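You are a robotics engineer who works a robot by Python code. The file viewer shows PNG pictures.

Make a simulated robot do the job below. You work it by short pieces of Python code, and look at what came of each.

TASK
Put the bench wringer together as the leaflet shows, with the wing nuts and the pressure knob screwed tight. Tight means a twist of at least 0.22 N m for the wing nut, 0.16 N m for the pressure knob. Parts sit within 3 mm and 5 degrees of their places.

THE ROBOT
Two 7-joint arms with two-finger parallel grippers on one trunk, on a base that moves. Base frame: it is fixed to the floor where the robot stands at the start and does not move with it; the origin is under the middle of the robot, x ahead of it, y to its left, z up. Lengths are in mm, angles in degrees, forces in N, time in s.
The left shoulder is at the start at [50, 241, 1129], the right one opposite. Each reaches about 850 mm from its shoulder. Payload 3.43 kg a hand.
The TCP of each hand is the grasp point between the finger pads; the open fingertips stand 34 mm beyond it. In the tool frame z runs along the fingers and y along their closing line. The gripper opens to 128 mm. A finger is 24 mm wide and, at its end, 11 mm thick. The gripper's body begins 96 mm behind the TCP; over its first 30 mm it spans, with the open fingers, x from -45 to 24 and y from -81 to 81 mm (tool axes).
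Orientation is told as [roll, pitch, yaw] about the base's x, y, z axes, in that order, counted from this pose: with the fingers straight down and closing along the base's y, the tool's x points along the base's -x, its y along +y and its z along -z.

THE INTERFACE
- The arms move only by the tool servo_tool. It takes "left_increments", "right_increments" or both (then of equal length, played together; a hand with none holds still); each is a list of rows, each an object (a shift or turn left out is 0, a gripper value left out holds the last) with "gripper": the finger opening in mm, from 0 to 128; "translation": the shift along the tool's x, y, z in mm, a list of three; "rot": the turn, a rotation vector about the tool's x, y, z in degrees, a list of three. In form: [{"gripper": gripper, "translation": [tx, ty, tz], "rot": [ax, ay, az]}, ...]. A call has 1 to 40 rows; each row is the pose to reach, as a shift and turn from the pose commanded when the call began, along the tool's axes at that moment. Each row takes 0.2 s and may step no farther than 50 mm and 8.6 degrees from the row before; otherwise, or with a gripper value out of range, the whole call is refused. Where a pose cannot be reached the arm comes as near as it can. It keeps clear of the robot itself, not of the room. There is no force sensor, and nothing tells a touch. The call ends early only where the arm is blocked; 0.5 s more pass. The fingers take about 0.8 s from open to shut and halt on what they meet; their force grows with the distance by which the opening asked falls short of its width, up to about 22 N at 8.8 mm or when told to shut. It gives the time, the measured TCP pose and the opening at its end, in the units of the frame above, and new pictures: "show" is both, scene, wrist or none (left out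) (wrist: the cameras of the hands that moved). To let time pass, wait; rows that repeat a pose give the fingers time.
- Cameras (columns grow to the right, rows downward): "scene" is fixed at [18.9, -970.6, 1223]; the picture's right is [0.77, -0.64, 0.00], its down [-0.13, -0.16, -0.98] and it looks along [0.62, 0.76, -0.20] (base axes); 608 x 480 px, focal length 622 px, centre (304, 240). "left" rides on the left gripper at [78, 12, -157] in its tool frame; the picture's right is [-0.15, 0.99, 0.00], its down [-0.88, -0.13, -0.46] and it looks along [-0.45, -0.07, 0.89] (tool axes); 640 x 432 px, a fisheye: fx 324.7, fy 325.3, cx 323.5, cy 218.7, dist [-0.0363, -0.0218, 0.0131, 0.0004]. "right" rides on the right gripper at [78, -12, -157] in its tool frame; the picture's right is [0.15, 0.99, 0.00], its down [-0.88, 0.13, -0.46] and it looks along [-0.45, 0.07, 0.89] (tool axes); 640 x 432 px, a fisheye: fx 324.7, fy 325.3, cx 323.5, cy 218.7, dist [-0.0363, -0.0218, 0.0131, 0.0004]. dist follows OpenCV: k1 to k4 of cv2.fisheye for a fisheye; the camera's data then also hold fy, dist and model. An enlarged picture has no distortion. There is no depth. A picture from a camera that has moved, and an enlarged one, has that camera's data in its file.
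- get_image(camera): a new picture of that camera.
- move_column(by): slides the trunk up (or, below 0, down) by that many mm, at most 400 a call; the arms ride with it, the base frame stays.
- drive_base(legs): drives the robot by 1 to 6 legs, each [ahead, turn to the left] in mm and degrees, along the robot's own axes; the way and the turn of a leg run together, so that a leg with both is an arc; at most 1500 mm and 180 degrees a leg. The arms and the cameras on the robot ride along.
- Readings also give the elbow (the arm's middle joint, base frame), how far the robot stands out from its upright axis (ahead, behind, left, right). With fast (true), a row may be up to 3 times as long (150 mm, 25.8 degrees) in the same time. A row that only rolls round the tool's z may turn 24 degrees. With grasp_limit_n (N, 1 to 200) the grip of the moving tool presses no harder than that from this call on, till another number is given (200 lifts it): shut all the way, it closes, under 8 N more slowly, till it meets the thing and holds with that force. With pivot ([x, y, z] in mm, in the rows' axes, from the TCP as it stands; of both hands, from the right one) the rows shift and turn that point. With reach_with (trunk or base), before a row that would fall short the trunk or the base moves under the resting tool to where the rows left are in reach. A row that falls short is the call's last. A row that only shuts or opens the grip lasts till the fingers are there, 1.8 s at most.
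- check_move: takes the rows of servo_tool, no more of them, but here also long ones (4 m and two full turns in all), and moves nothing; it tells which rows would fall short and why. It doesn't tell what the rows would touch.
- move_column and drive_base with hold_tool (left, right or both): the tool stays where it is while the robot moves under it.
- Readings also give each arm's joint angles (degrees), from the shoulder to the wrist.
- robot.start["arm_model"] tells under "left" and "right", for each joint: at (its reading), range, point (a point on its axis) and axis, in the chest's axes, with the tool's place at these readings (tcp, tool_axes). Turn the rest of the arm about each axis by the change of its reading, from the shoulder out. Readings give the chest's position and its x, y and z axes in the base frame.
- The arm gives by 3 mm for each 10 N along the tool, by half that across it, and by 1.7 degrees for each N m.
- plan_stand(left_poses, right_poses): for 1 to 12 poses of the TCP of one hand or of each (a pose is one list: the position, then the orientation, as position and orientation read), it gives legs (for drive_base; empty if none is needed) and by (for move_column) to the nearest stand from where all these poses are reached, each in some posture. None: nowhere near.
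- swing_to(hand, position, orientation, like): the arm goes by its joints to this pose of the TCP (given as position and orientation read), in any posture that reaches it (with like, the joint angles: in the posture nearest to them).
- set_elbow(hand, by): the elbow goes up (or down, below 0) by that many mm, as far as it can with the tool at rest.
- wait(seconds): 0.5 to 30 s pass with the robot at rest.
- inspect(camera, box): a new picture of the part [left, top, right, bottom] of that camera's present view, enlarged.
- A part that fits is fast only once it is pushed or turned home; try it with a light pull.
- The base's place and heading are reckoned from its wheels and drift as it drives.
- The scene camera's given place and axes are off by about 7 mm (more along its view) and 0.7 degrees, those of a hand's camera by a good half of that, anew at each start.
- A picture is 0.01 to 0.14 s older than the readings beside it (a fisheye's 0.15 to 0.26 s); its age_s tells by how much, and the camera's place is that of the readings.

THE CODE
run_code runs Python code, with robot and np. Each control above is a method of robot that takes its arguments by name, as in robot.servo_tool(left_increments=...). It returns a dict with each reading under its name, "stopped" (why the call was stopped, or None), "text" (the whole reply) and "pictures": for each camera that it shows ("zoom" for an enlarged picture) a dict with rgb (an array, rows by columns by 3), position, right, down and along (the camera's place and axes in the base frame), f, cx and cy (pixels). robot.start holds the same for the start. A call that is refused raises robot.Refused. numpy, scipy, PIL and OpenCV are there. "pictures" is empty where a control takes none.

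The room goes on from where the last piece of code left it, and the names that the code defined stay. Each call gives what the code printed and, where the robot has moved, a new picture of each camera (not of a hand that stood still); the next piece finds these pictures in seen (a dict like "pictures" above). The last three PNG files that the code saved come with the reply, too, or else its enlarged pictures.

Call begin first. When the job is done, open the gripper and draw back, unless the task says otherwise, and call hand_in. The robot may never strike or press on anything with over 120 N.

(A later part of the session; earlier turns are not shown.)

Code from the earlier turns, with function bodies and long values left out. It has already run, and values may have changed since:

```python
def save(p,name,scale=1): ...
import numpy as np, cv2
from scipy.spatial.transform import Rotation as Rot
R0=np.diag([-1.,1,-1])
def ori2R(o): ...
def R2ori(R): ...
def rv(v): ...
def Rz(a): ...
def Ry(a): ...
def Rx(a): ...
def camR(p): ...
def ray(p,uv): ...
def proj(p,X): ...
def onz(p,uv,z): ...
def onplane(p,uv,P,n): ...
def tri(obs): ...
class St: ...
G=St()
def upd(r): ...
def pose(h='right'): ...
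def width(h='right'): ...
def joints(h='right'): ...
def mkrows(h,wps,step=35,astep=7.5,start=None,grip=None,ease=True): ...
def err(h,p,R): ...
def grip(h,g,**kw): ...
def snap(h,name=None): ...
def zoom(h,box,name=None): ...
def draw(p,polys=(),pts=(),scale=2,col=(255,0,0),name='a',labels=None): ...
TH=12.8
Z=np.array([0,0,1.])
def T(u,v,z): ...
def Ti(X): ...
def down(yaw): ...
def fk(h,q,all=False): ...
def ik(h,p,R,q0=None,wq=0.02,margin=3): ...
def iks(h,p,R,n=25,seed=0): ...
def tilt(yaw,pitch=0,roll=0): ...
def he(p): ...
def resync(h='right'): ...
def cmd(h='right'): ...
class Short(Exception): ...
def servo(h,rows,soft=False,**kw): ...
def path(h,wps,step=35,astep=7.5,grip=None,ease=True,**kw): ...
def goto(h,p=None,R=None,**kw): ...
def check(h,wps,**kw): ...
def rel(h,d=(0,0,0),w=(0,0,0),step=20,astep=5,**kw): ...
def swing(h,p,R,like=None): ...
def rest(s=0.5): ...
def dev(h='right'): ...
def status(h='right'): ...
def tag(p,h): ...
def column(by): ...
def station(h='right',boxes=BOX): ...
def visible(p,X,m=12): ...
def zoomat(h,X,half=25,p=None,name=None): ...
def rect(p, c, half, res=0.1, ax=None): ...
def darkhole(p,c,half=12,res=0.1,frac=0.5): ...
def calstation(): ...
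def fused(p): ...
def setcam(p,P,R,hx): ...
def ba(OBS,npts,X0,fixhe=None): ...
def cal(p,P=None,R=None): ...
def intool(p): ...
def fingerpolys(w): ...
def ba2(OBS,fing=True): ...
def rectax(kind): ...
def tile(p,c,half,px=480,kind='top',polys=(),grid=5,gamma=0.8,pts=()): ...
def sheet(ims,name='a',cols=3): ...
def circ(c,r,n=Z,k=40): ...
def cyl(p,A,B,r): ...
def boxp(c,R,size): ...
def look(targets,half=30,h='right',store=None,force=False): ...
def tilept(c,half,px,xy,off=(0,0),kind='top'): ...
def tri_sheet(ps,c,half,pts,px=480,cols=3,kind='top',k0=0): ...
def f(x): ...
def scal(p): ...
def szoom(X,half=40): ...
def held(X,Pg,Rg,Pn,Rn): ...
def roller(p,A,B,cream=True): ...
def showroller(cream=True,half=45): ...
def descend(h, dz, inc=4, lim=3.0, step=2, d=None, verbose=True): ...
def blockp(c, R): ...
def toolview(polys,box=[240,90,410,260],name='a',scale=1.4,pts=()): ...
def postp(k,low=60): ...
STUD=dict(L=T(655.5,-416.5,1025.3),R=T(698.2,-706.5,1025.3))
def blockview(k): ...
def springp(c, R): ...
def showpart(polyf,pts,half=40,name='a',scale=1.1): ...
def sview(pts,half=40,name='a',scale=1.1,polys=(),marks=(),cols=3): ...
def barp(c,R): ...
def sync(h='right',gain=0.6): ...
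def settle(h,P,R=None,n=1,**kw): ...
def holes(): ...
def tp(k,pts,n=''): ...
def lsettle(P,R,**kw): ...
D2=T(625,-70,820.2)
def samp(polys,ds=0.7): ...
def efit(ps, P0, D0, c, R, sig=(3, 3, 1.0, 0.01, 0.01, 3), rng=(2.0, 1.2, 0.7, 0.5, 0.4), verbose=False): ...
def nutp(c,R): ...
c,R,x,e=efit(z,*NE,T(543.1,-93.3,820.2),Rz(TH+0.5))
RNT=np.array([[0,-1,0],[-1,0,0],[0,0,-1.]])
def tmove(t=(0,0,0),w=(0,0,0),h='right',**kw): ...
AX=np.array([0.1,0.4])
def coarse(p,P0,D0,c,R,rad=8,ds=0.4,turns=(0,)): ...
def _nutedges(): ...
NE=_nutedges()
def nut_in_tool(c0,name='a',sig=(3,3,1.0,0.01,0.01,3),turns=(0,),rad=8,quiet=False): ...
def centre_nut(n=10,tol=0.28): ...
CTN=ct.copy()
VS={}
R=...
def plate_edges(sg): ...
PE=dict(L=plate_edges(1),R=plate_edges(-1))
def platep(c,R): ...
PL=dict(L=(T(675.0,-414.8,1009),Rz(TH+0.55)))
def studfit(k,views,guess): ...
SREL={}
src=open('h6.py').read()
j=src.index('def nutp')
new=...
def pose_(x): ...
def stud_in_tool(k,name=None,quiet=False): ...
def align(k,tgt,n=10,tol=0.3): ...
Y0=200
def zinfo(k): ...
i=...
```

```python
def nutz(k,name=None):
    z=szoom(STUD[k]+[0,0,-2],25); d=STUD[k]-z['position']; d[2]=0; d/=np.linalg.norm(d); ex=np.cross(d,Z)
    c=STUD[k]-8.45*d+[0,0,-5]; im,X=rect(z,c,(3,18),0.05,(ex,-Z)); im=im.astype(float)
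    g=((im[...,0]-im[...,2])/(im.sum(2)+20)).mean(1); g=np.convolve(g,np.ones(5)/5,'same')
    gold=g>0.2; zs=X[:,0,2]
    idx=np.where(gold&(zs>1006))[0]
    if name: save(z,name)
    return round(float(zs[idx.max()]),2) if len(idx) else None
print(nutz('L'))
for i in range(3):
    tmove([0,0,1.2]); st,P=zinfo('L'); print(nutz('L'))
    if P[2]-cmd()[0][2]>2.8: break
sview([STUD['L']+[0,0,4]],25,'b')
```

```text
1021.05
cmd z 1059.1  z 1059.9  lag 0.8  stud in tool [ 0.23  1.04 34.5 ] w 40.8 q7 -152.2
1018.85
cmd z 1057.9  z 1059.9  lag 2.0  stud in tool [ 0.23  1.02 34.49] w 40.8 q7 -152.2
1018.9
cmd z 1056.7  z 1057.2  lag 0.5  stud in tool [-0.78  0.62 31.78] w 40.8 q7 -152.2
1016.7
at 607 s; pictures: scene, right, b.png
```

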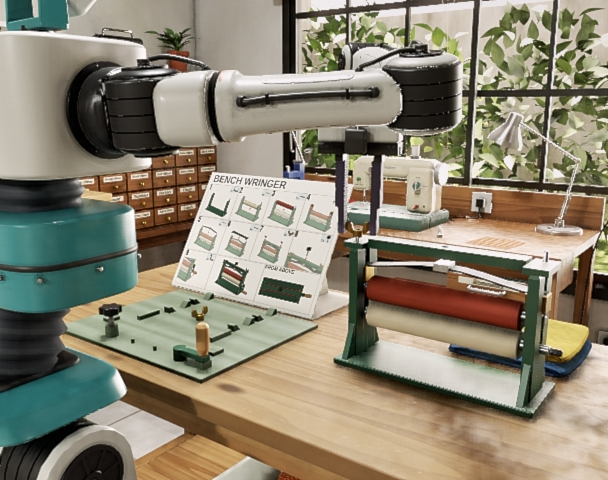

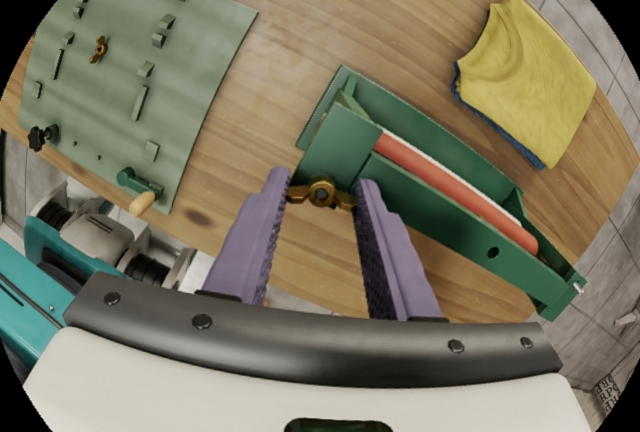

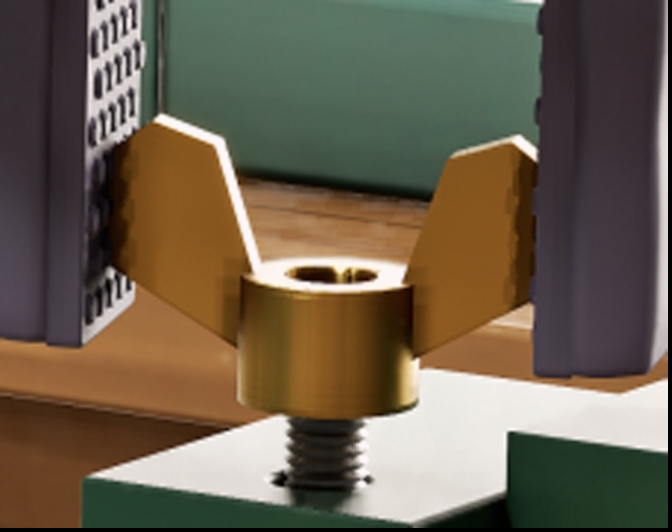

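```python
for i in range(6):
    tmove([0,0,1.2]); st,P=zinfo('L'); print(nutz('L'))
    if P[2]-cmd()[0][2]>3.2: break
sview([STUD['L']+[0,0,0]],25,'b'); nut_in_tool([0,0.4,27.5],'a',sig=(3,3,1,3,3,3))
```

```text
cmd z 1055.5  z 1057.1  lag 1.6  stud in tool [ 1.28  0.58 31.65] w 40.8 q7 -152.2
1016.4
cmd z 1054.3  z 1056.1  lag 1.8  stud in tool [ 1.25  0.65 30.69] w 40.8 q7 -152.2
1015.65
cmd z 1053.1  z 1055.2  lag 2.1  stud in tool [ 0.97  0.93 29.72] w 40.8 q7 -152.1
1014.2
cmd z 1051.9  z 1055.2  lag 3.3  stud in tool [ 0.97  0.94 29.72] w 40.8 q7 -152.1
1014.2
nut in tool [ 0.47  0.42 27.54] turn [-0.57  0.81 -0.36] e 0.049 sc 0.294
at 610 s; pictures: scene, b.png, a.png
```

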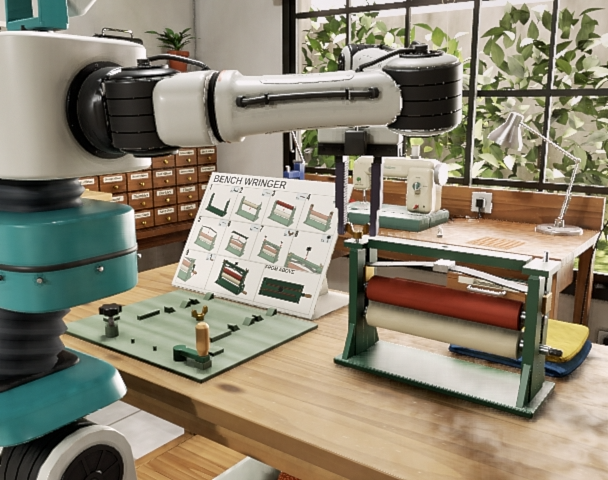

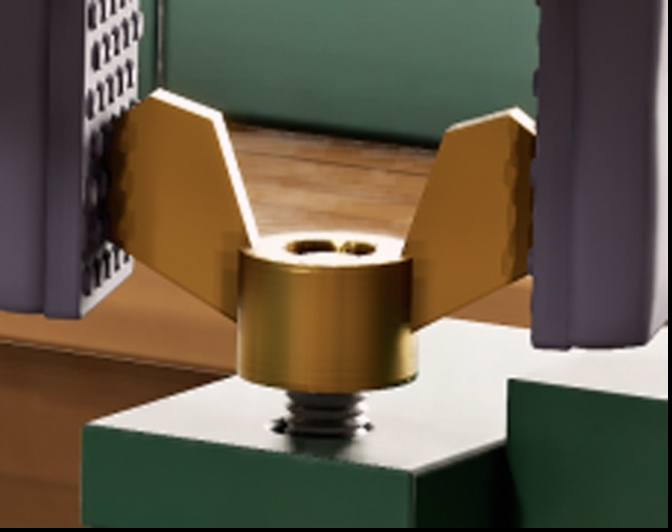

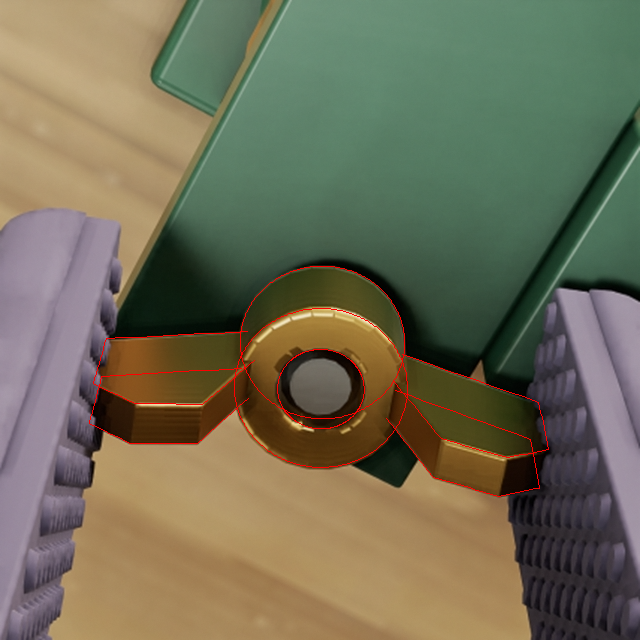

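```python
def twist(a,feed=0,rate=15,h='right',**kw):
    n=max(1,int(np.ceil(abs(a)/rate)))
    return servo(h,[dict(rot=[0,0,float(a*i/n)],translation=[0,0,float(feed*i/n)]) for i in range(1,n+1)],**kw)
def lagz():
    p=snap('right'); P,R=fused(p); pc,Rc=cmd()
    return np.degrees(Rot.from_matrix(R.T@Rc).as_rotvec()), P[2]-pc[2]
def tinfo(k,nut=True):
    rest(); w,lz=lagz(); s_=''
    if nut:
        c,R=nut_in_tool([0,0.4,27.5],None,quiet=True,turns=(0,-6,6),rad=3); s_='nut %s turn %.2f'%(c,np.degrees(Rot.from_matrix(R@RNT.T).as_rotvec())[2])
    print('yaw %.1f q7 %.1f lag rot %s z %.1f w %.1f nutz %s'%(R2ori(cmd()[1])[2]-TH,joints()[6],w,lz,width(),nutz(k)),s_)
    return w[2]
tinfo('L')
for i in range(4):
    twist(45,0.15,rate=8); l=tinfo('L')
    if l>1.0: break
sview([STUD['L']+[0,0,0]],25,'b')
```

```text
yaw -160.0 q7 -152.1 lag rot [-0.27  0.01  0.24] z 3.3 w 40.8 nutz 1014.2 nut [ 0.94  0.28 26.36] turn -0.13
yaw 155.0 q7 -106.9 lag rot [-0.21  0.07 -0.01] z 2.8 w 40.8 nutz 1014.05 nut [ 1.18  0.19 25.8 ] turn -0.14
yaw 110.0 q7 -61.6 lag rot [-0.05 -0.02 -0.28] z 2.7 w 40.8 nutz 1014.0 nut [ 0.81  0.24 26.55] turn -0.26
yaw 65.0 q7 -16.8 lag rot [-0.03  0.05 -0.12] z 2.7 w 40.8 nutz 1013.75 nut [ 0.61  0.29 26.95] turn -0.31
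yaw 20.0 q7 28.3 lag rot [-0.1  -0.01 -0.18] z 2.9 w 40.8 nutz 1013.55 nut [ 0.77  0.22 26.76] turn -0.42
at 619 s; pictures: scene, right, b.png
```

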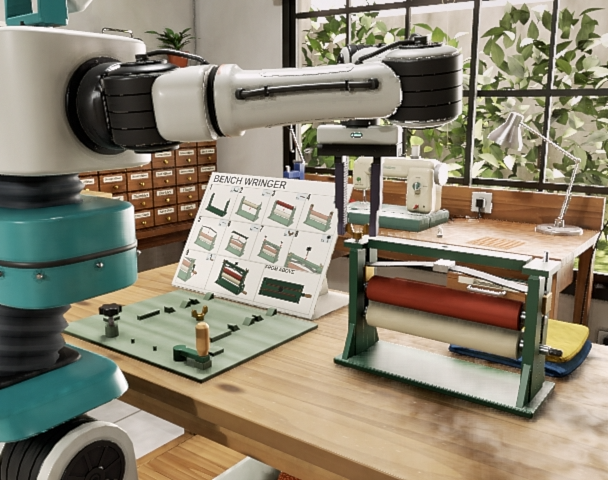

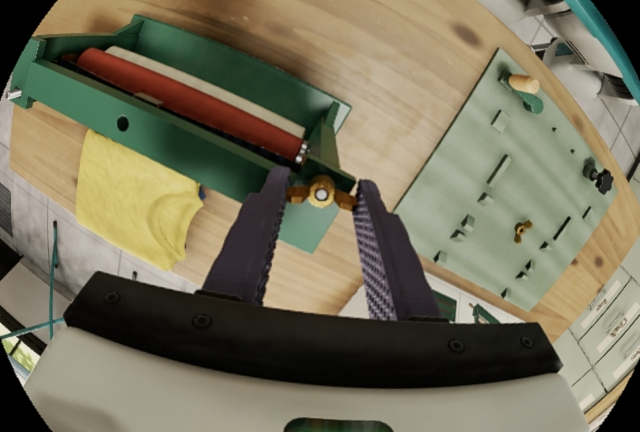

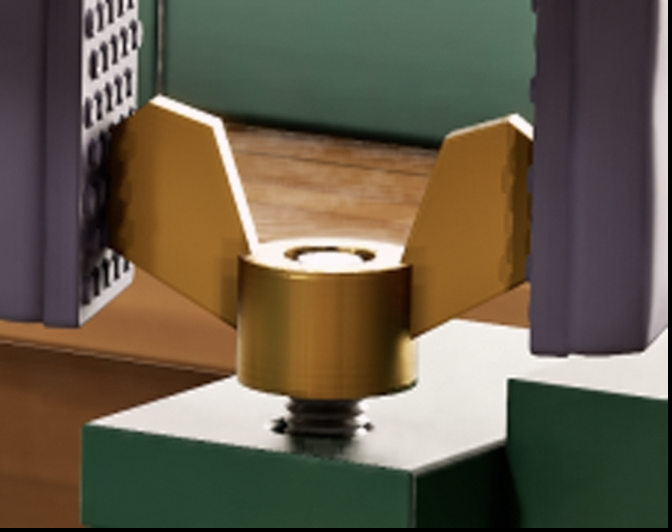

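```python
def regrip(k,back=180,ztool=None,open_=54,zt=1054.5):
    grip('right',open_)
    twist(-back,0,rate=22); rest()
    P,R=fused(snap('right')); zb=nutz(k); zexp=P[2]-(zb+0.3+11.5)
    for i in range(3):
        c,Rn=nut_in_tool([0,0.4,zexp],None,quiet=True,turns=(0,-4,4,-8,8),rad=4,sig=(3,3,0.05,.01,.01,3))
        e=c[:2]-AX; dz=P[2]-zt
        if np.linalg.norm(e)<0.8 and abs(dz)<1.3: break
        tmove([*(0.7*e),dz*0.8 if abs(dz)>=1.0 else 0]); rest(); P,R=fused(snap('right')); zexp=P[2]-(zb+0.3+11.5)
    tw=np.degrees(Rot.from_matrix(Rn@RNT.T).as_rotvec())[2]
    print('  regrip: nut',c,'turn %.1f'%tw,'z %.1f'%P[2],'nutz',zb)
    if abs(tw)>1.5: twist(tw)
    grip('right',0)
    return zb
rel('right',[0,0,2.0])
for i in range(5):
    zb=regrip('L')
    if zb<1010.3: break
    twist(180,0.63,rate=15); l=tinfo('L',False)
    if l>0.6: break
sview([STUD['L']+[0,0,0]],25,'b')
```

```text
regrip: nut [ 0.13 -0.27 28.64] turn -0.1 z 1054.0 nutz 1013.6
yaw 20.0 q7 28.4 lag rot [ 0.12  0.09 -0.15] z 2.5 w 40.9 nutz 1013.0 
  regrip: nut [-0.44  0.35 29.67] turn 0.1 z 1054.5 nutz 1013.0
yaw 20.0 q7 28.5 lag rot [-0.13 -0.13 -0.11] z 0.4 w 41.1 nutz 1012.3 
  regrip: nut [-0.01  0.16 30.41] turn 0.2 z 1054.5 nutz 1012.3
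yaw 20.0 q7 28.3 lag rot [-0.12  0.2   0.2 ] z 1.2 w 40.9 nutz 1011.7 
  regrip: nut [ 0.46 -0.45 31.06] turn 0.1 z 1053.6 nutz 1011.65
yaw 20.0 q7 28.6 lag rot [-0.12  0.19 -0.13] z 0.6 w 40.9 nutz 1011.1 
  regrip: nut [ 0.53  0.97 31.22] turn 0.1 z 1054.1 nutz 1011.1
yaw 20.0 q7 28.5 lag rot [ 0.02 -0.08 -0.13] z 1.9 w 41.0 nutz 1010.55
at 667 s; pictures: scene, b.png
```

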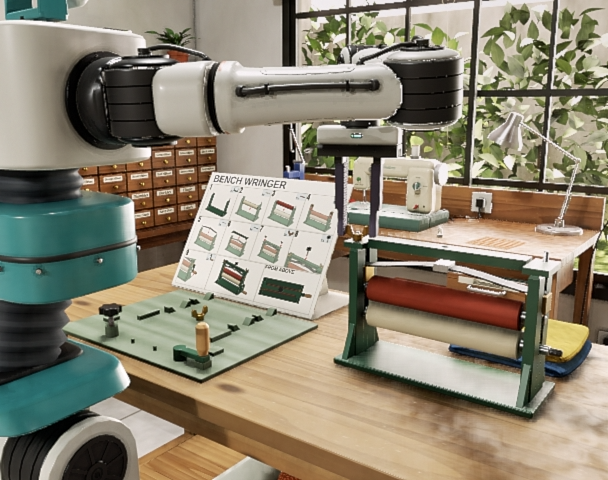

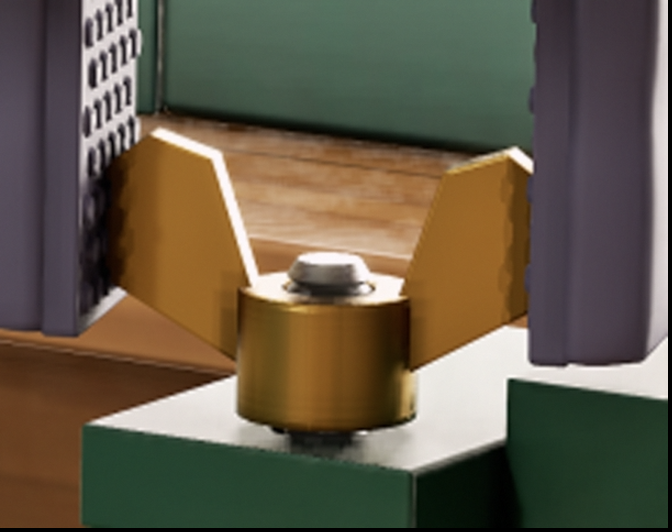

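```python
def tq(k):
    rest(); z=zoom('right',[272,135,372,235]); P,R=fused(z); pc,Rc=cmd()
    w=np.degrees(Rot.from_matrix(R.T@Rc).as_rotvec())
    zi=intool(z); zexp=P[2]-G.zb-11.8
    sc,c,Rn=coarse(zi,*NE,np.array([0,0.4,zexp]),RNT,rad=2.4,turns=(0,-3,-6))
    c,Rn,x,e=efit(zi,*NE,c,Rn,(3,3,1,.01,.01,3),rng=(0.9,0.6,0.4))
    tw=np.degrees(Rot.from_matrix(Rn@RNT.T).as_rotvec())[2]
    return w[2],tw
def creep(k,total=180,step=10,lagmax=0.45,twmax=0.8):
    l0,t0=tq(k); done=0; out=[]
    while done<total:
        twist(step,step/360*1.25,rate=5); done+=step; l,t=tq(k); out.append((done,round(l,2),round(t-t0,2),width()))
        if l>lagmax or t0-t>twmax: print(out); return False
    print(out); return True
G.zb=regrip('L')
ok=creep('L',180,15); print(nutz('L'))
if ok:
    G.zb=regrip('L'); ok=creep('L',180,10); print(nutz('L'))
status(); sview([STUD['L']+[0,0,0]],25,'b')
```

```text
regrip: nut [-0.13  0.64 32.1 ] turn 0.1 z 1054.5 nutz 1010.55
[(15, np.float64(-0.01), np.float64(0.11), 41.1), (30, np.float64(-0.05), np.float64(0.21), 41.1), (45, np.float64(-0.16), np.float64(0.31), 41.1), (60, np.float64(0.05), np.float64(0.3), 41.1), (75, np.float64(-0.08), np.float64(0.07), 41.1), (90, np.float64(-0.07), np.float64(0.04), 41.1), (105, np.float64(-0.08), np.float64(0.02), 41.1), (120, np.float64(-0.14), np.float64(0.01), 41.1), (135, np.float64(-0.1), np.float64(0.05), 41.1), (150, np.float64(-0.22), np.float64(0.0), 41.1), (165, np.float64(0.21), np.float64(-0.23), 41.1), (180, np.float64(0.1), np.float64(-0.18), 41.1)]
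1009.95
  regrip: nut [ 0.08  0.07 33.4 ] turn -0.2 z 1055.2 nutz 1009.95
[(10, np.float64(-0.05), np.float64(0.04), 41.1), (20, np.float64(0.02), np.float64(0.04), 41.1), (30, np.float64(0.2), np.float64(0.18), 41.1), (40, np.float64(-0.02), np.float64(0.16), 41.1), (50, np.float64(0.12), np.float64(0.21), 41.1), (60, np.float64(0.09), np.float64(0.25), 41.1), (70, np.float64(0.11), np.float64(-0.1), 41.1), (80, np.float64(-0.11), np.float64(-0.08), 41.1), (90, np.float64(0.0), np.float64(-0.09), 41.1), (100, np.float64(-0.05), np.float64(-0.09), 41.1), (110, np.float64(0.31), np.float64(-0.1), 41.1), (120, np.float64(0.04), np.float64(-0.23), 41.1), (130, np.float64(-0.13), np.float64(-0.26), 41.1), (140, np.float64(-0.02), np.float64(-0.34), 41.1), (150, np.float64(0.03), np.float64(-0.29), 41.1), (160, np.float64(-0.17), np.float64(-0.52), 41.1), (170, np.float64(-0.09), np.float64(-0.58), 41.1), (180, np.float64(0.14), np.float64(-0.5), 41.1)]
1009.35
right cmd [ 654.9 -415.7 1052.9] [ 0.  0. 20.] dev [ 1.2 -2.1  1.2] [0.19 0.07 0.2 ] w 41.1 q [93.8, 63.6, -84.0, 109.9, 95.1, -98.0, 28.0] elb [ 445. -628. 1246.] cz 1232.5 t 720.0
at 720 s; pictures: scene, b.png
```

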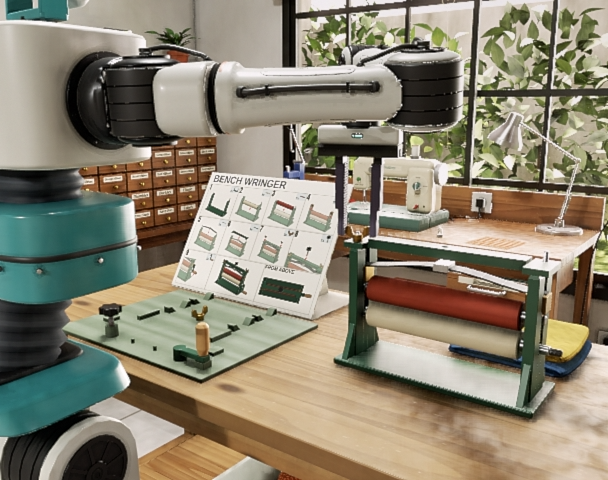

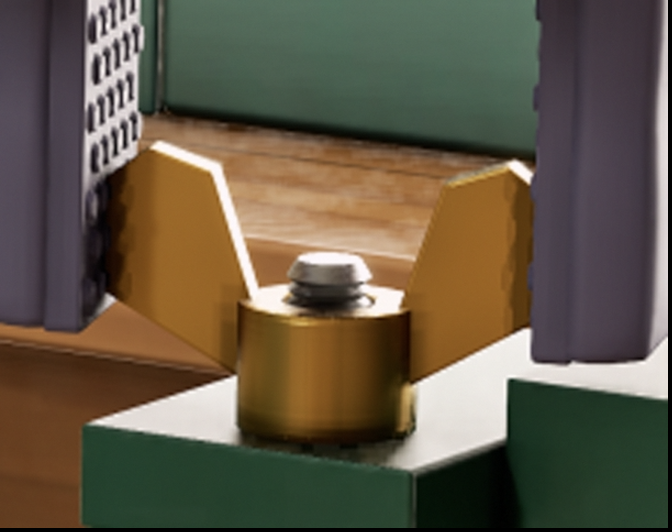

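```python
def creep(k,total=180,step=10,lagmax=0.45,twmax=1.2):
    l0,t0=tq(k); done=0; out=[]; ok=True
    while done<total:
        twist(step,step/360*1.25,rate=5); done+=step; l,t=tq(k); out.append('%g:%.2f/%.2f/%.1f'%(done,l,t,width()))
        if l>lagmax or t0-t>twmax: ok=False; break
    print('t0 %.2f'%t0,' '.join(out)); return ok
G.zb=regrip('L')
ok=creep('L',180,6); print(nutz('L'))
status(); sview([STUD['L']+[0,0,0]],25,'b')
```

```text
regrip: nut [ 0.13 -0.03 33.29] turn -0.3 z 1054.4 nutz 1009.3
t0 -0.30 6:0.33/-0.27/40.8 12:0.09/-0.25/40.8 18:0.33/-0.29/40.8 24:0.16/-0.23/40.8 30:0.25/-0.14/40.8 36:0.29/-0.12/40.8 42:0.30/-0.08/40.8 48:0.08/-0.15/40.8 54:0.27/-0.19/40.8 60:0.37/-0.45/40.8 66:0.43/-1.62/40.8
1009.4
right cmd [ 654.9 -415.7 1052.7] [  0.   0. 134.] dev [ 1.4 -1.   1.1] [0.21 0.07 0.5 ] w 40.8 q [92.8, 63.4, -82.7, 109.8, 94.8, -98.7, -86.3] elb [ 443. -626. 1244.] cz 1232.5 t 739.8
at 740 s; pictures: scene, right, b.png
```

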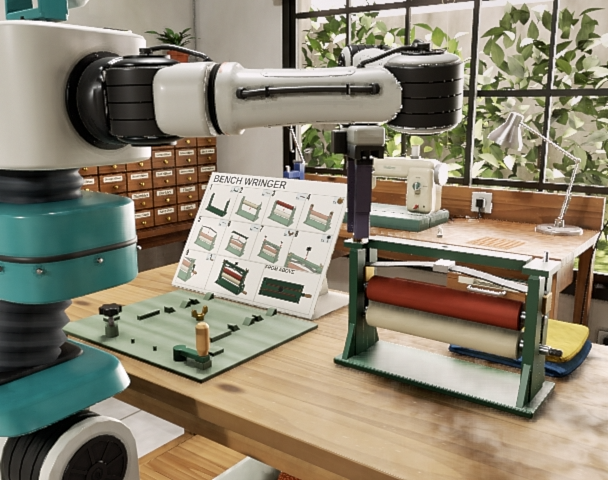

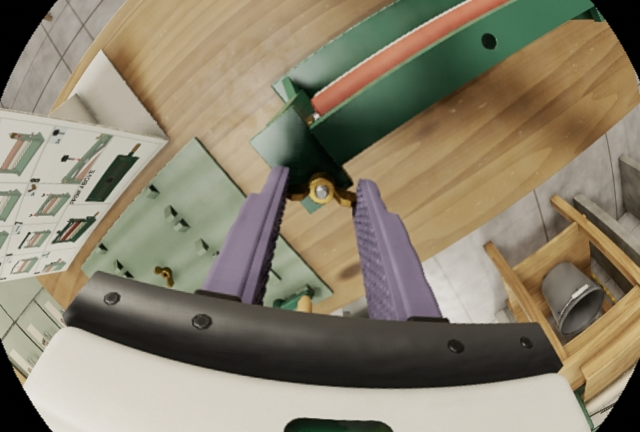

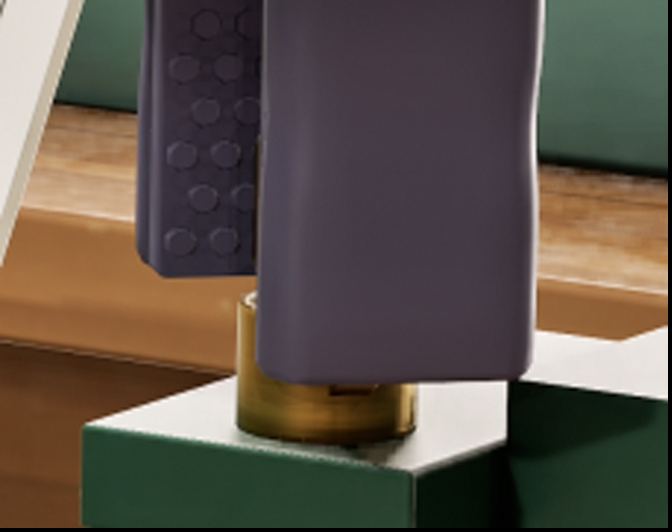

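```python
def tighten(k,n=10,step=2,base=0.2,goal=0.7,slip=7):
    for i in range(n):
        twist(step,0); l,t=tq(k); print('+%g lag %.2f (%.2f Nm) twist %.2f w %.1f q7 %.1f ori %s'%(step*(i+1),l,(l-base)/1.7,t,width(),joints()[6],dev()[1]))
        if l-base>goal or -t>slip: break
tighten('L',8)
nut_in_tool([0,0.4,33],'a',turns=(0,-3,-6,-9),rad=3)
```

```text
+2 lag 0.39 (0.11 Nm) twist -2.58 w 40.8 q7 -84.3 ori [0.36 0.05 0.4 ]
+4 lag 0.64 (0.26 Nm) twist -1.53 w 40.8 q7 -82.5 ori [0.43 0.11 0.6 ]
+6 lag 0.31 (0.07 Nm) twist -1.91 w 40.8 q7 -80.3 ori [ 0.56 -0.07  0.3 ]
+8 lag 0.50 (0.17 Nm) twist -1.95 w 40.8 q7 -78.4 ori [0.24 0.18 0.4 ]
+10 lag 0.39 (0.11 Nm) twist -2.50 w 40.8 q7 -76.1 ori [0.03 0.14 0.4 ]
+12 lag 0.31 (0.06 Nm) twist -2.99 w 40.8 q7 -74.0 ori [0.17 0.11 0.4 ]
+14 lag 0.19 (-0.00 Nm) twist -2.92 w 40.8 q7 -71.9 ori [0.17 0.1  0.1 ]
+16 lag 0.42 (0.13 Nm) twist -1.58 w 40.7 q7 -70.2 ori [0.18 0.09 0.5 ]
nut in tool [ 0.66  0.27 32.51] turn [ 0.    0.   -2.31] e 0.055 sc 0.179
at 748 s; pictures: scene, right, a.png
```

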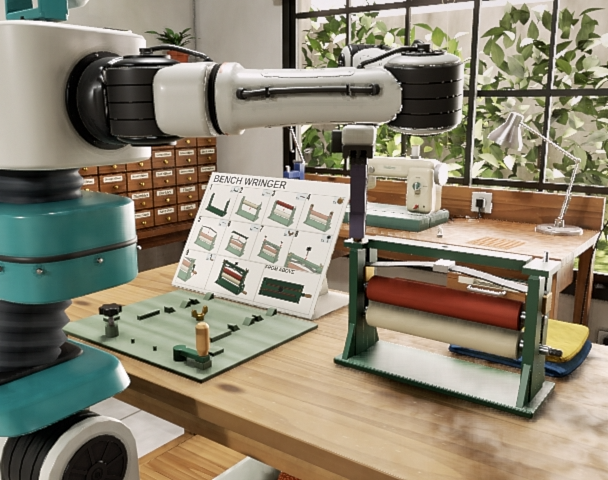

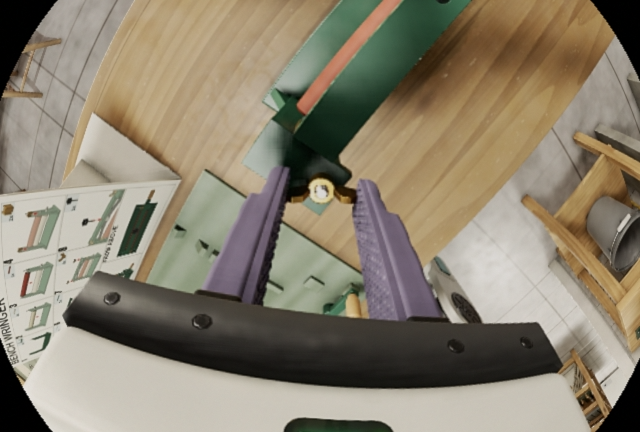

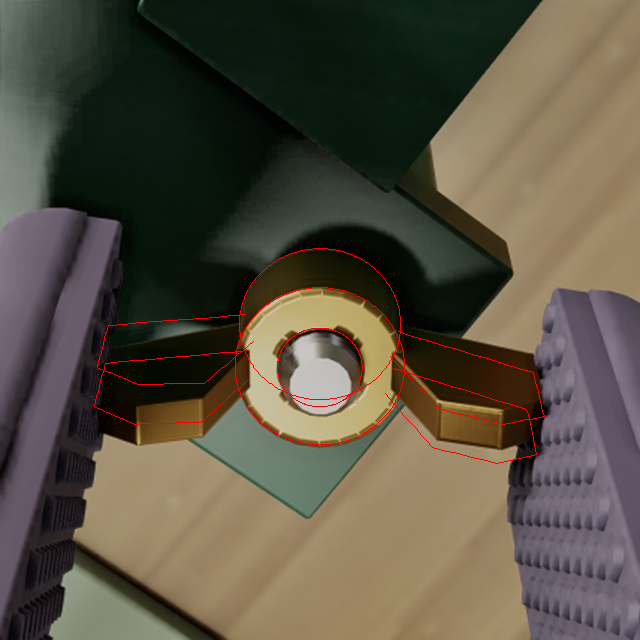

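```python
grip('right',56); rest()
def nut_world(k,name=None,turns=None,yaw0=None):
    # nut pose by hand camera; returns wing direction in table frame and the place in the tool
    z=zoom('right',[272,135,372,235]); P,R=fused(z); zi=intool(z); zexp=P[2]-G.zb-11.8
    best=None
    for tw in (np.arange(-16,17,2.) if turns is None else turns):
        R1=rv([0,0,tw])@RNT
        E=NEsym
        sc,c,Rn=coarse(zi,*E,np.array([0,0.4,zexp]),R1,rad=2.4)
        if best is None or sc>best[0]: best=(sc,c,Rn)
    c,Rn,x,e=efit(zi,*NEsym,best[1],best[2],(3,3,1,.01,.01,3),rng=(0.9,0.6,0.4))
    wd=Ti(R@Rn[:,0]); ang=np.degrees(np.arctan2(wd[1],wd[0]))%180
    if name: draw(zi,nutp(c,Rn),scale=1.0,name=name)
    return ang,c,np.degrees(Rot.from_matrix(Rn@RNT.T).as_rotvec())[2],best[0]
out=[]
for a0 in(35,215):
    t=np.radians(np.linspace(a0,a0+110,14)); out.append(np.c_[8.45*np.cos(t),8.45*np.sin(t),0*t])
for s_ in(1,-1):
    for t in(2,-2): out.append([[s_*a,t,b] for a,b in [(21.2,10.7),(17.05,13.7),(11,11.7)]])
    for a,b in [(21.2,10.7),(17.05,13.7),(11,11.7)]: out.append([[s_*a,2,b],[s_*a,-2,b]])
NEsym=samp(out,0.6)
print(nut_world('L','a')); status()
```

```text
(np.float64(36.69915518655556), array([ 1.27,  0.18, 33.09]), np.float64(-8.743587118605097), np.float64(0.28224502753359576))
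right cmd [ 654.9 -415.7 1052.7] [  0.   0. 118.] dev [ 0.7 -0.7  2.3] [ 0.18  0.09 -0.1 ] w 55.7 q [92.5, 63.3, -82.2, 109.9, 94.7, -98.9, -69.5] elb [ 443. -626. 1240.] cz 1233.1 t 749.5
at 750 s; pictures: scene, right, a.png
```

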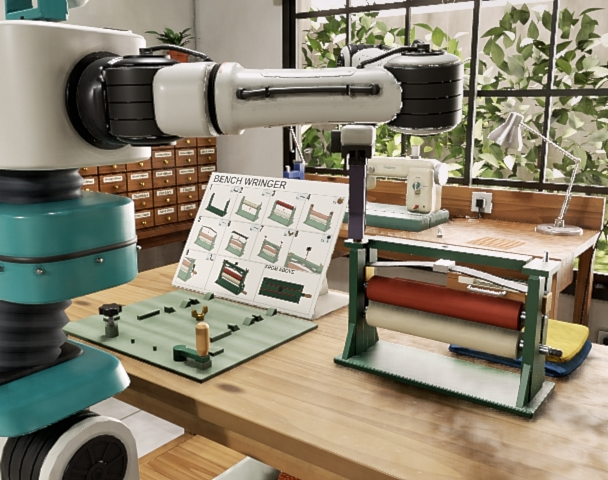

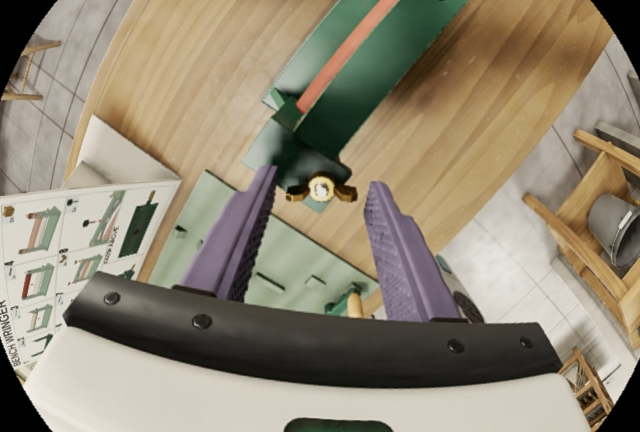

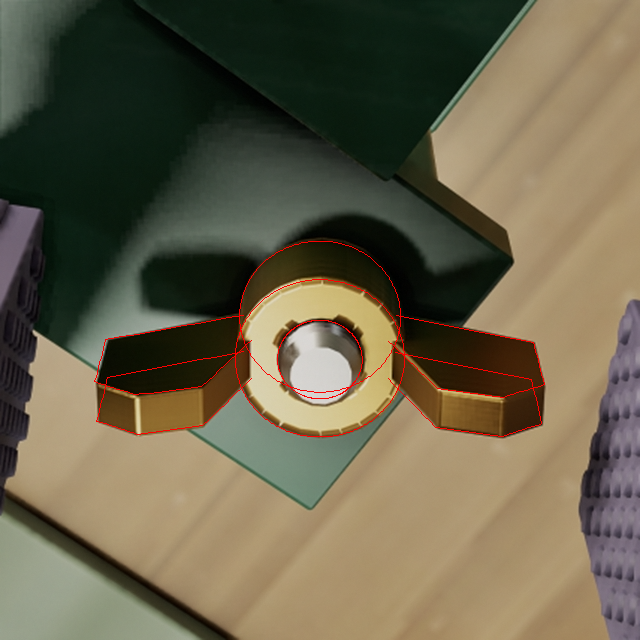

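```python
def nut_any(k,tw0,name=None,span=6):
    return nut_world(k,name,turns=np.arange(tw0-span,tw0+span+.1,2.))
def edge_setup(k,ang,zt=1056.6):
    yaw=R2ori(cmd()[1])[2]-TH; d=(yaw-ang+90)%180-90
    if abs(d)>85 or d<0:
        d=d%180 if joints()[6]+d%180<95 else d%180-180
    twist(d,0,rate=20); rest()
    for i in range(5):
        a,c,tw,sc=nut_any(k,90); P,R=fused(snap('right')); e=c[:2]-AX; dz=P[2]-zt
        print('  ',round(a,1),c,round(tw,1),round(P[2],1))
        if np.linalg.norm(e)<0.7 and abs(dz)<0.7: break
        tmove([*(0.7*e),0.8*dz]); rest()
edge_setup('L',36.7)
print(grip('right',12)); rest(); print(width()); status()
save(zoom('right',[272,135,372,235]),'a'); sview([STUD['L']+[0,0,0]],25,'b')
```

```text
36.6 [-0.51  0.82 33.33] 89.9 1054.4
   36.7 [ 0.32  0.89 34.83] 89.9 1056.0
12.1
12.1
right cmd [ 655.1 -415.2 1054.4] [ 0.   0.  36.7] dev [ 1.9 -1.1  1.6] [-0.06  0.08 -0.2 ] w 12.1 q [94.3, 63.3, -84.2, 109.7, 95.1, -98.4, 11.7] elb [ 444. -625. 1245.] cz 1233.1 t 754.1
at 754 s; pictures: scene, right, a.png, b.png
```

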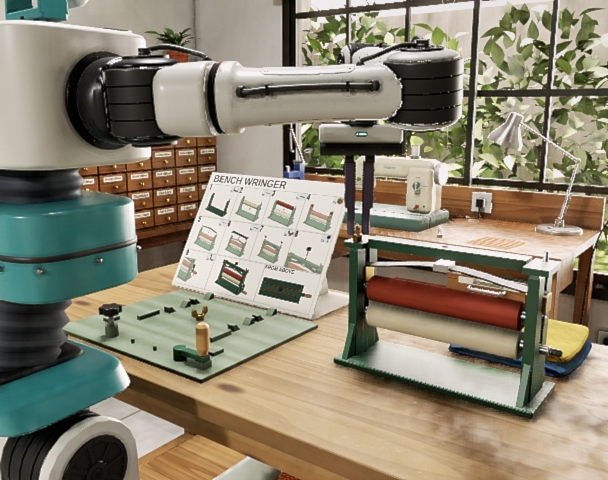

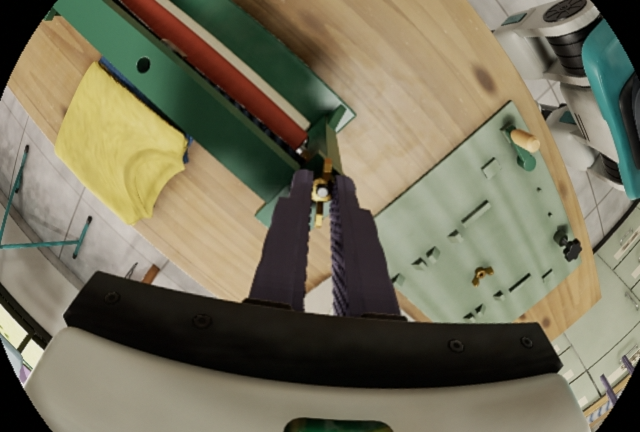

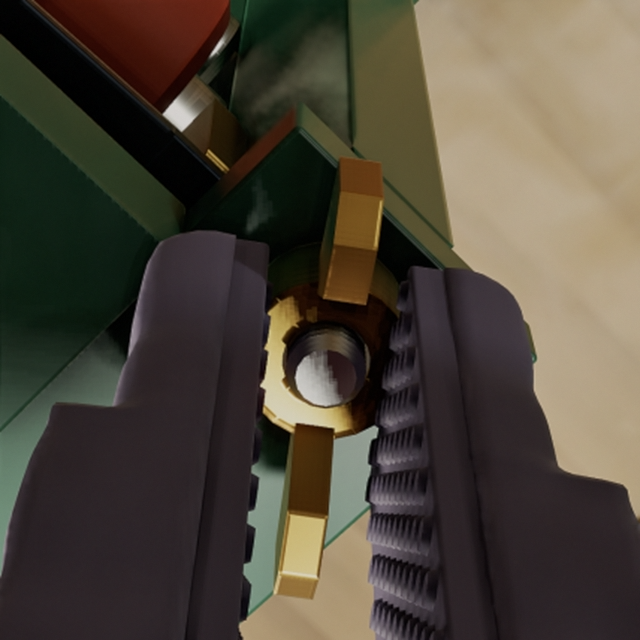

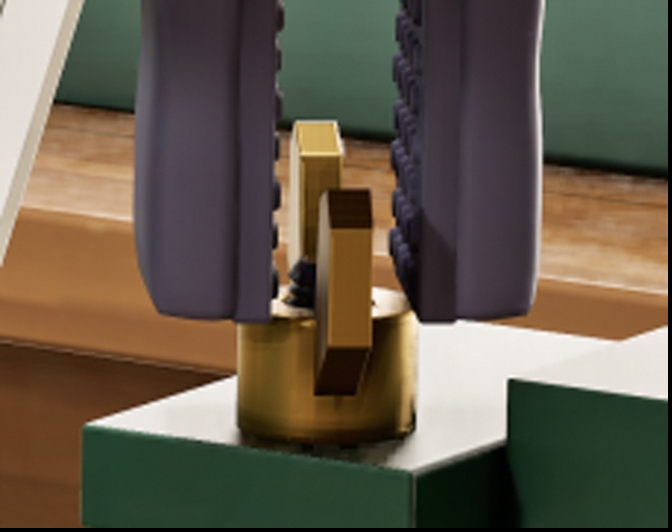

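```python
def edge_drive(k,n,step=3,w0=12.1,goal=4.5,tw=90):
    for i in range(n):
        twist(step,0,rate=3); w_a=width(); la=dev()[1][2]; rest()
        a,c,tw,sc=nut_any(k,tw-step/2,span=6); l=lagz()[0][2]; dw=width()-w0
        phi=np.radians(abs(90-tw)); F=min(22,2.5*max(dw,0)); tq_=2*F/np.cos(phi)*(12*np.cos(phi)+width()/2*np.sin(phi))/1000
        print('yaw %.1f w %.1f/%.1f lag %.2f/%.2f nut ang %.1f rel %.1f  est %.2f Nm  c %s sc %.2f'%(R2ori(cmd()[1])[2]-TH,w_a,width(),la,l,a,90-tw,tq_,c[:2],sc))
        if dw>goal: break
    return tw
twist(12,0,rate=4)
tw=edge_drive('L',10,tw=78)
nut_any('L',tw,'a')
```

```text
yaw 21.7 w 12.1/12.1 lag -0.10/-0.13 nut ang 37.3 rel 15.7  est 0.00 Nm  c [-0.09  1.14] sc 0.26
yaw 18.7 w 12.2/12.2 lag 0.20/0.22 nut ang 37.3 rel 18.4  est 0.01 Nm  c [0.72 0.56] sc 0.24
yaw 15.7 w 13.0/13.0 lag 0.30/0.33 nut ang 36.7 rel 20.7  est 0.07 Nm  c [0.31 0.21] sc 0.25
yaw 12.7 w 14.1/14.1 lag 0.40/0.44 nut ang 36.8 rel 23.6  est 0.15 Nm  c [0.51 0.18] sc 0.26
yaw 9.7 w 15.3/15.3 lag 0.70/0.48 nut ang 36.3 rel 26.1  est 0.25 Nm  c [0.44 0.14] sc 0.27
yaw 6.7 w 16.2/16.2 lag 0.60/0.40 nut ang 35.3 rel 28.2  est 0.33 Nm  c [0.39 0.19] sc 0.28
yaw 3.7 w 16.2/16.2 lag 1.00/0.42 nut ang 32.6 rel 28.5  est 0.34 Nm  c [0.52 0.17] sc 0.28
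yaw 0.7 w 16.2/16.2 lag 0.70/0.39 nut ang 29.5 rel 28.4  est 0.34 Nm  c [0.45 0.19] sc 0.28
yaw -2.3 w 16.2/16.2 lag 1.10/0.75 nut ang 27.0 rel 28.5  est 0.34 Nm  c [0.34 0.18] sc 0.28
yaw -5.3 w 16.5/16.5 lag 1.00/0.74 nut ang 24.3 rel 28.8  est 0.36 Nm  c [0.39 0.15] sc 0.28
at 765 s; pictures: scene, right, a.png
```

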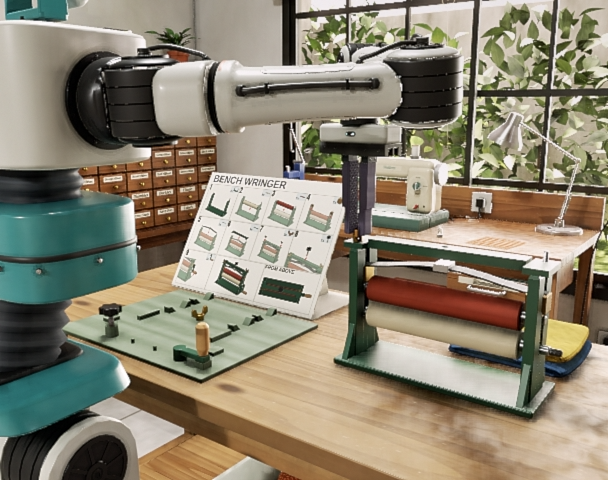

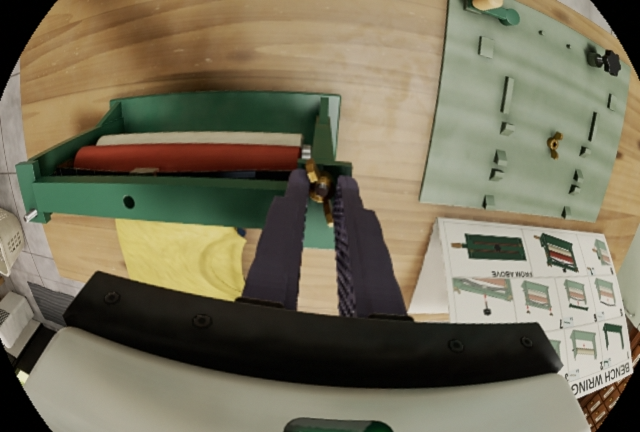

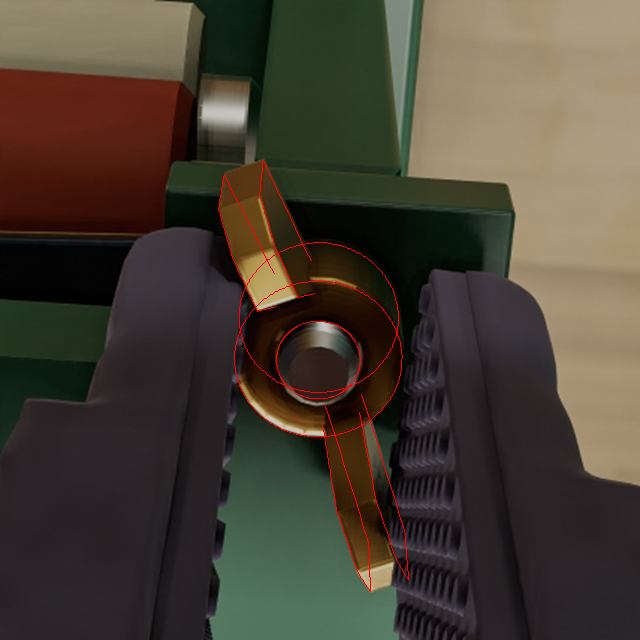

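```python
twist(-14,0,rate=4); grip('right',56); rest()
print(nut_any('L',76,None))
rel('right',[0,0,45],step=15)
sview([STUD['L']+[0,0,0]],25,'b')
goto('right',T(620,-200,1060),tilt(90))
goto('right',D2+[0,0,110],tilt(90))
print(settle('right',D2+[0,0,62],tilt(90),step=15)); rest(); status()
z=cal(zoom('right',[270,120,380,230]))
sc,c,R=coarse(z,*NEsym,D2,Rz(TH),rad=8,turns=(-4,-2,0,2,4)); c,R,x,e=efit(z,*NEsym,c,R,(3,3,0.05,.01,.01,3),rng=(0.9,0.6,0.4)); print(Ti(c),R2ori(R@R0)[2]-TH)
draw(z,nutp(c,R),scale=1.0,name='a'); Nc=c.copy(); Ny=R2ori(R@R0)[2]-TH
```

```text
(np.float64(23.9772259337376), array([-0.03,  0.09, 35.  ]), np.float64(74.7863273593729), np.float64(0.288576516535804))
(array([-0.6, -0.7,  1.9]), array([-0.11, -0.04, -0.03]))
right cmd [625.  -70.  882.2] [ 0.  0. 90.] dev [ 0.9 -0.5  0. ] [-0.1  0.   0. ] w 55.8 q [78.5, 5.6, -97.2, 88.6, 78.6, -81.6, -4.1] elb [ 585. -367. 1169.] cz 1230.4 t 777.1
[627.3  -69.11 820.2 ] 0.3508430169039727
at 777 s; pictures: scene, right, b.png, a.png
```

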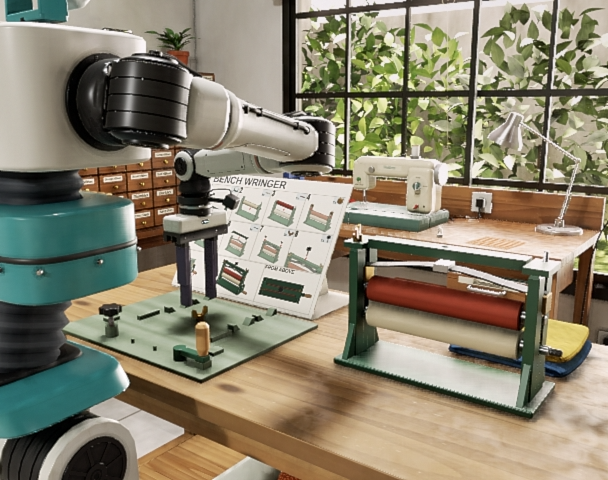

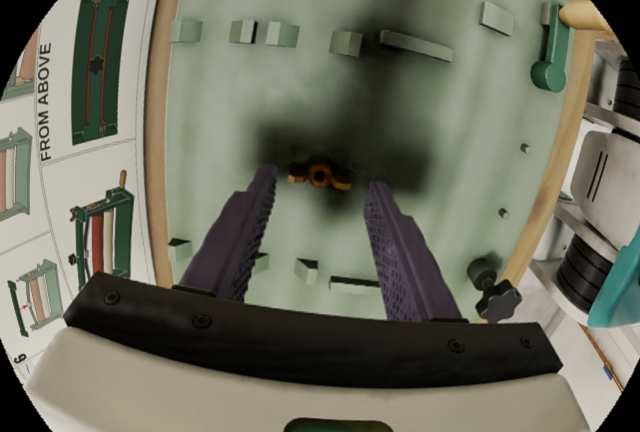

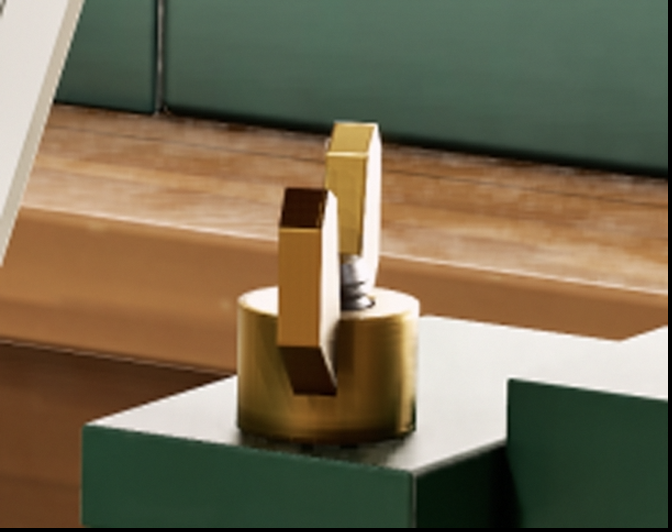

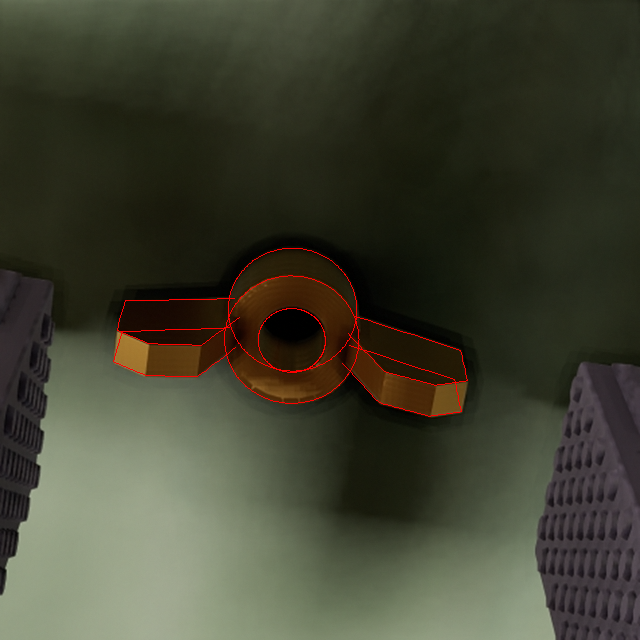

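```python
goto('right',Nc+[0,0,29],tilt(90+Ny),step=10); rest()
ct=centre_nut(); status()
print(grip('right',0)); rest()
rel('right',[0,0,12],step=4); rel('right',[0,0,60]); rest()
ct,Rt=nut_in_tool([0,0.4,29],'b',sig=(3,3,1,3,3,3)); CTN=ct.copy()
goto('right',T(610,-220,1100),tilt(60)); goto('right',T(640,-560,1110),tilt(0))
for yaw in (-90,0,90):
    R=tilt(yaw); P=STUD['R']+[0,0,60]-R@[28 if yaw else 12,0,0]
    t=check('right',[(P,R)])
    if 'every' not in t: print(t); continue
    goto('right',P,R); o=look(dict(R=STUD['R']+T(-12,0,-16)),45,store=VS,force=True); status()
sheet([tile(p,T(680,-707,1009),42,480) for p in VS['R']],'a')
```

```text
nut in tool [ 1.73  1.66 27.57] turn [ 0.    0.   -0.09] e 0.085 sc 0.281
nut in tool [ 0.66  0.46 26.84] turn [ 0.   0.  -0.1] e 0.083 sc 0.272
nut in tool [ 0.66  0.5  27.  ] turn [ 0.   0.  -0.1] e 0.083 sc 0.265
nut in tool [ 0.77  0.48 27.89] turn [ 0.    0.   -0.12] e 0.083 sc 0.281
nut in tool [-0.23  0.39 27.85] turn [ 0.    0.   -0.12] e 0.085 sc 0.294
nut in tool [-0.14  0.31 27.95] turn [ 0.    0.   -0.12] e 0.088 sc 0.278
nut in tool [-0.13  0.32 27.84] turn [ 0.    0.   -0.13] e 0.085 sc 0.283
nut in tool [-0.17  0.33 27.88] turn [ 0.    0.   -0.12] e 0.087 sc 0.289
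nut in tool [-0.17  0.33 27.89] turn [ 0.    0.   -0.11] e 0.087 sc 0.288
nut in tool [ 0.46  1.15 28.77] turn [ 0.    0.   -0.08] e 0.088 sc 0.288
right cmd [626.4 -69.3 849.2] [ 0.   0.  90.4] dev [ 1.  -2.2  1.1] [0.3  0.4  0.15] w 55.8 q [75.3, 5.2, -98.8, 85.6, 76.2, -78.8, -6.3] elb [ 583. -362. 1150.] cz 1230.4 t 787.0
41.3
nut in tool [ 0.19  0.29 29.55] turn [0.74 0.63 0.14] e 0.048 sc 0.275
right cmd [ 698.2 -734.5 1085.3] [  0.   0. -90.] dev [ 1.1 -2.2 -0.5] [0.1 0.  0.1] w 41.3 q [97.8, 67.3, -82.3, 50.4, 82.8, -103.5, 73.7] elb [ 425. -636. 1255.] cz 1232.0 t 800.7
right cmd [ 710.2 -706.5 1085.3] [0. 0. 0.] dev [ 2.8 -1.8 -1.9] [ 0.   0.1 -0.1] w 41.3 q [99.2, 66.1, -84.8, 54.2, 85.0, -103.3, -10.8] elb [ 427. -631. 1255.] cz 1228.2 t 804.4
right cmd [ 698.2 -678.5 1085.3] [ 0.  0. 90.] dev [ 1.6 -2.  -1.9] [ 0.2  0.1 -0.1] w 41.3 q [98.4, 70.2, -84.6, 65.6, 87.2, -103.4, -93.4] elb [ 409. -645. 1252.] cz 1230.8 t 808.1
at 808 s; pictures: scene, right, b.png, a.png
```

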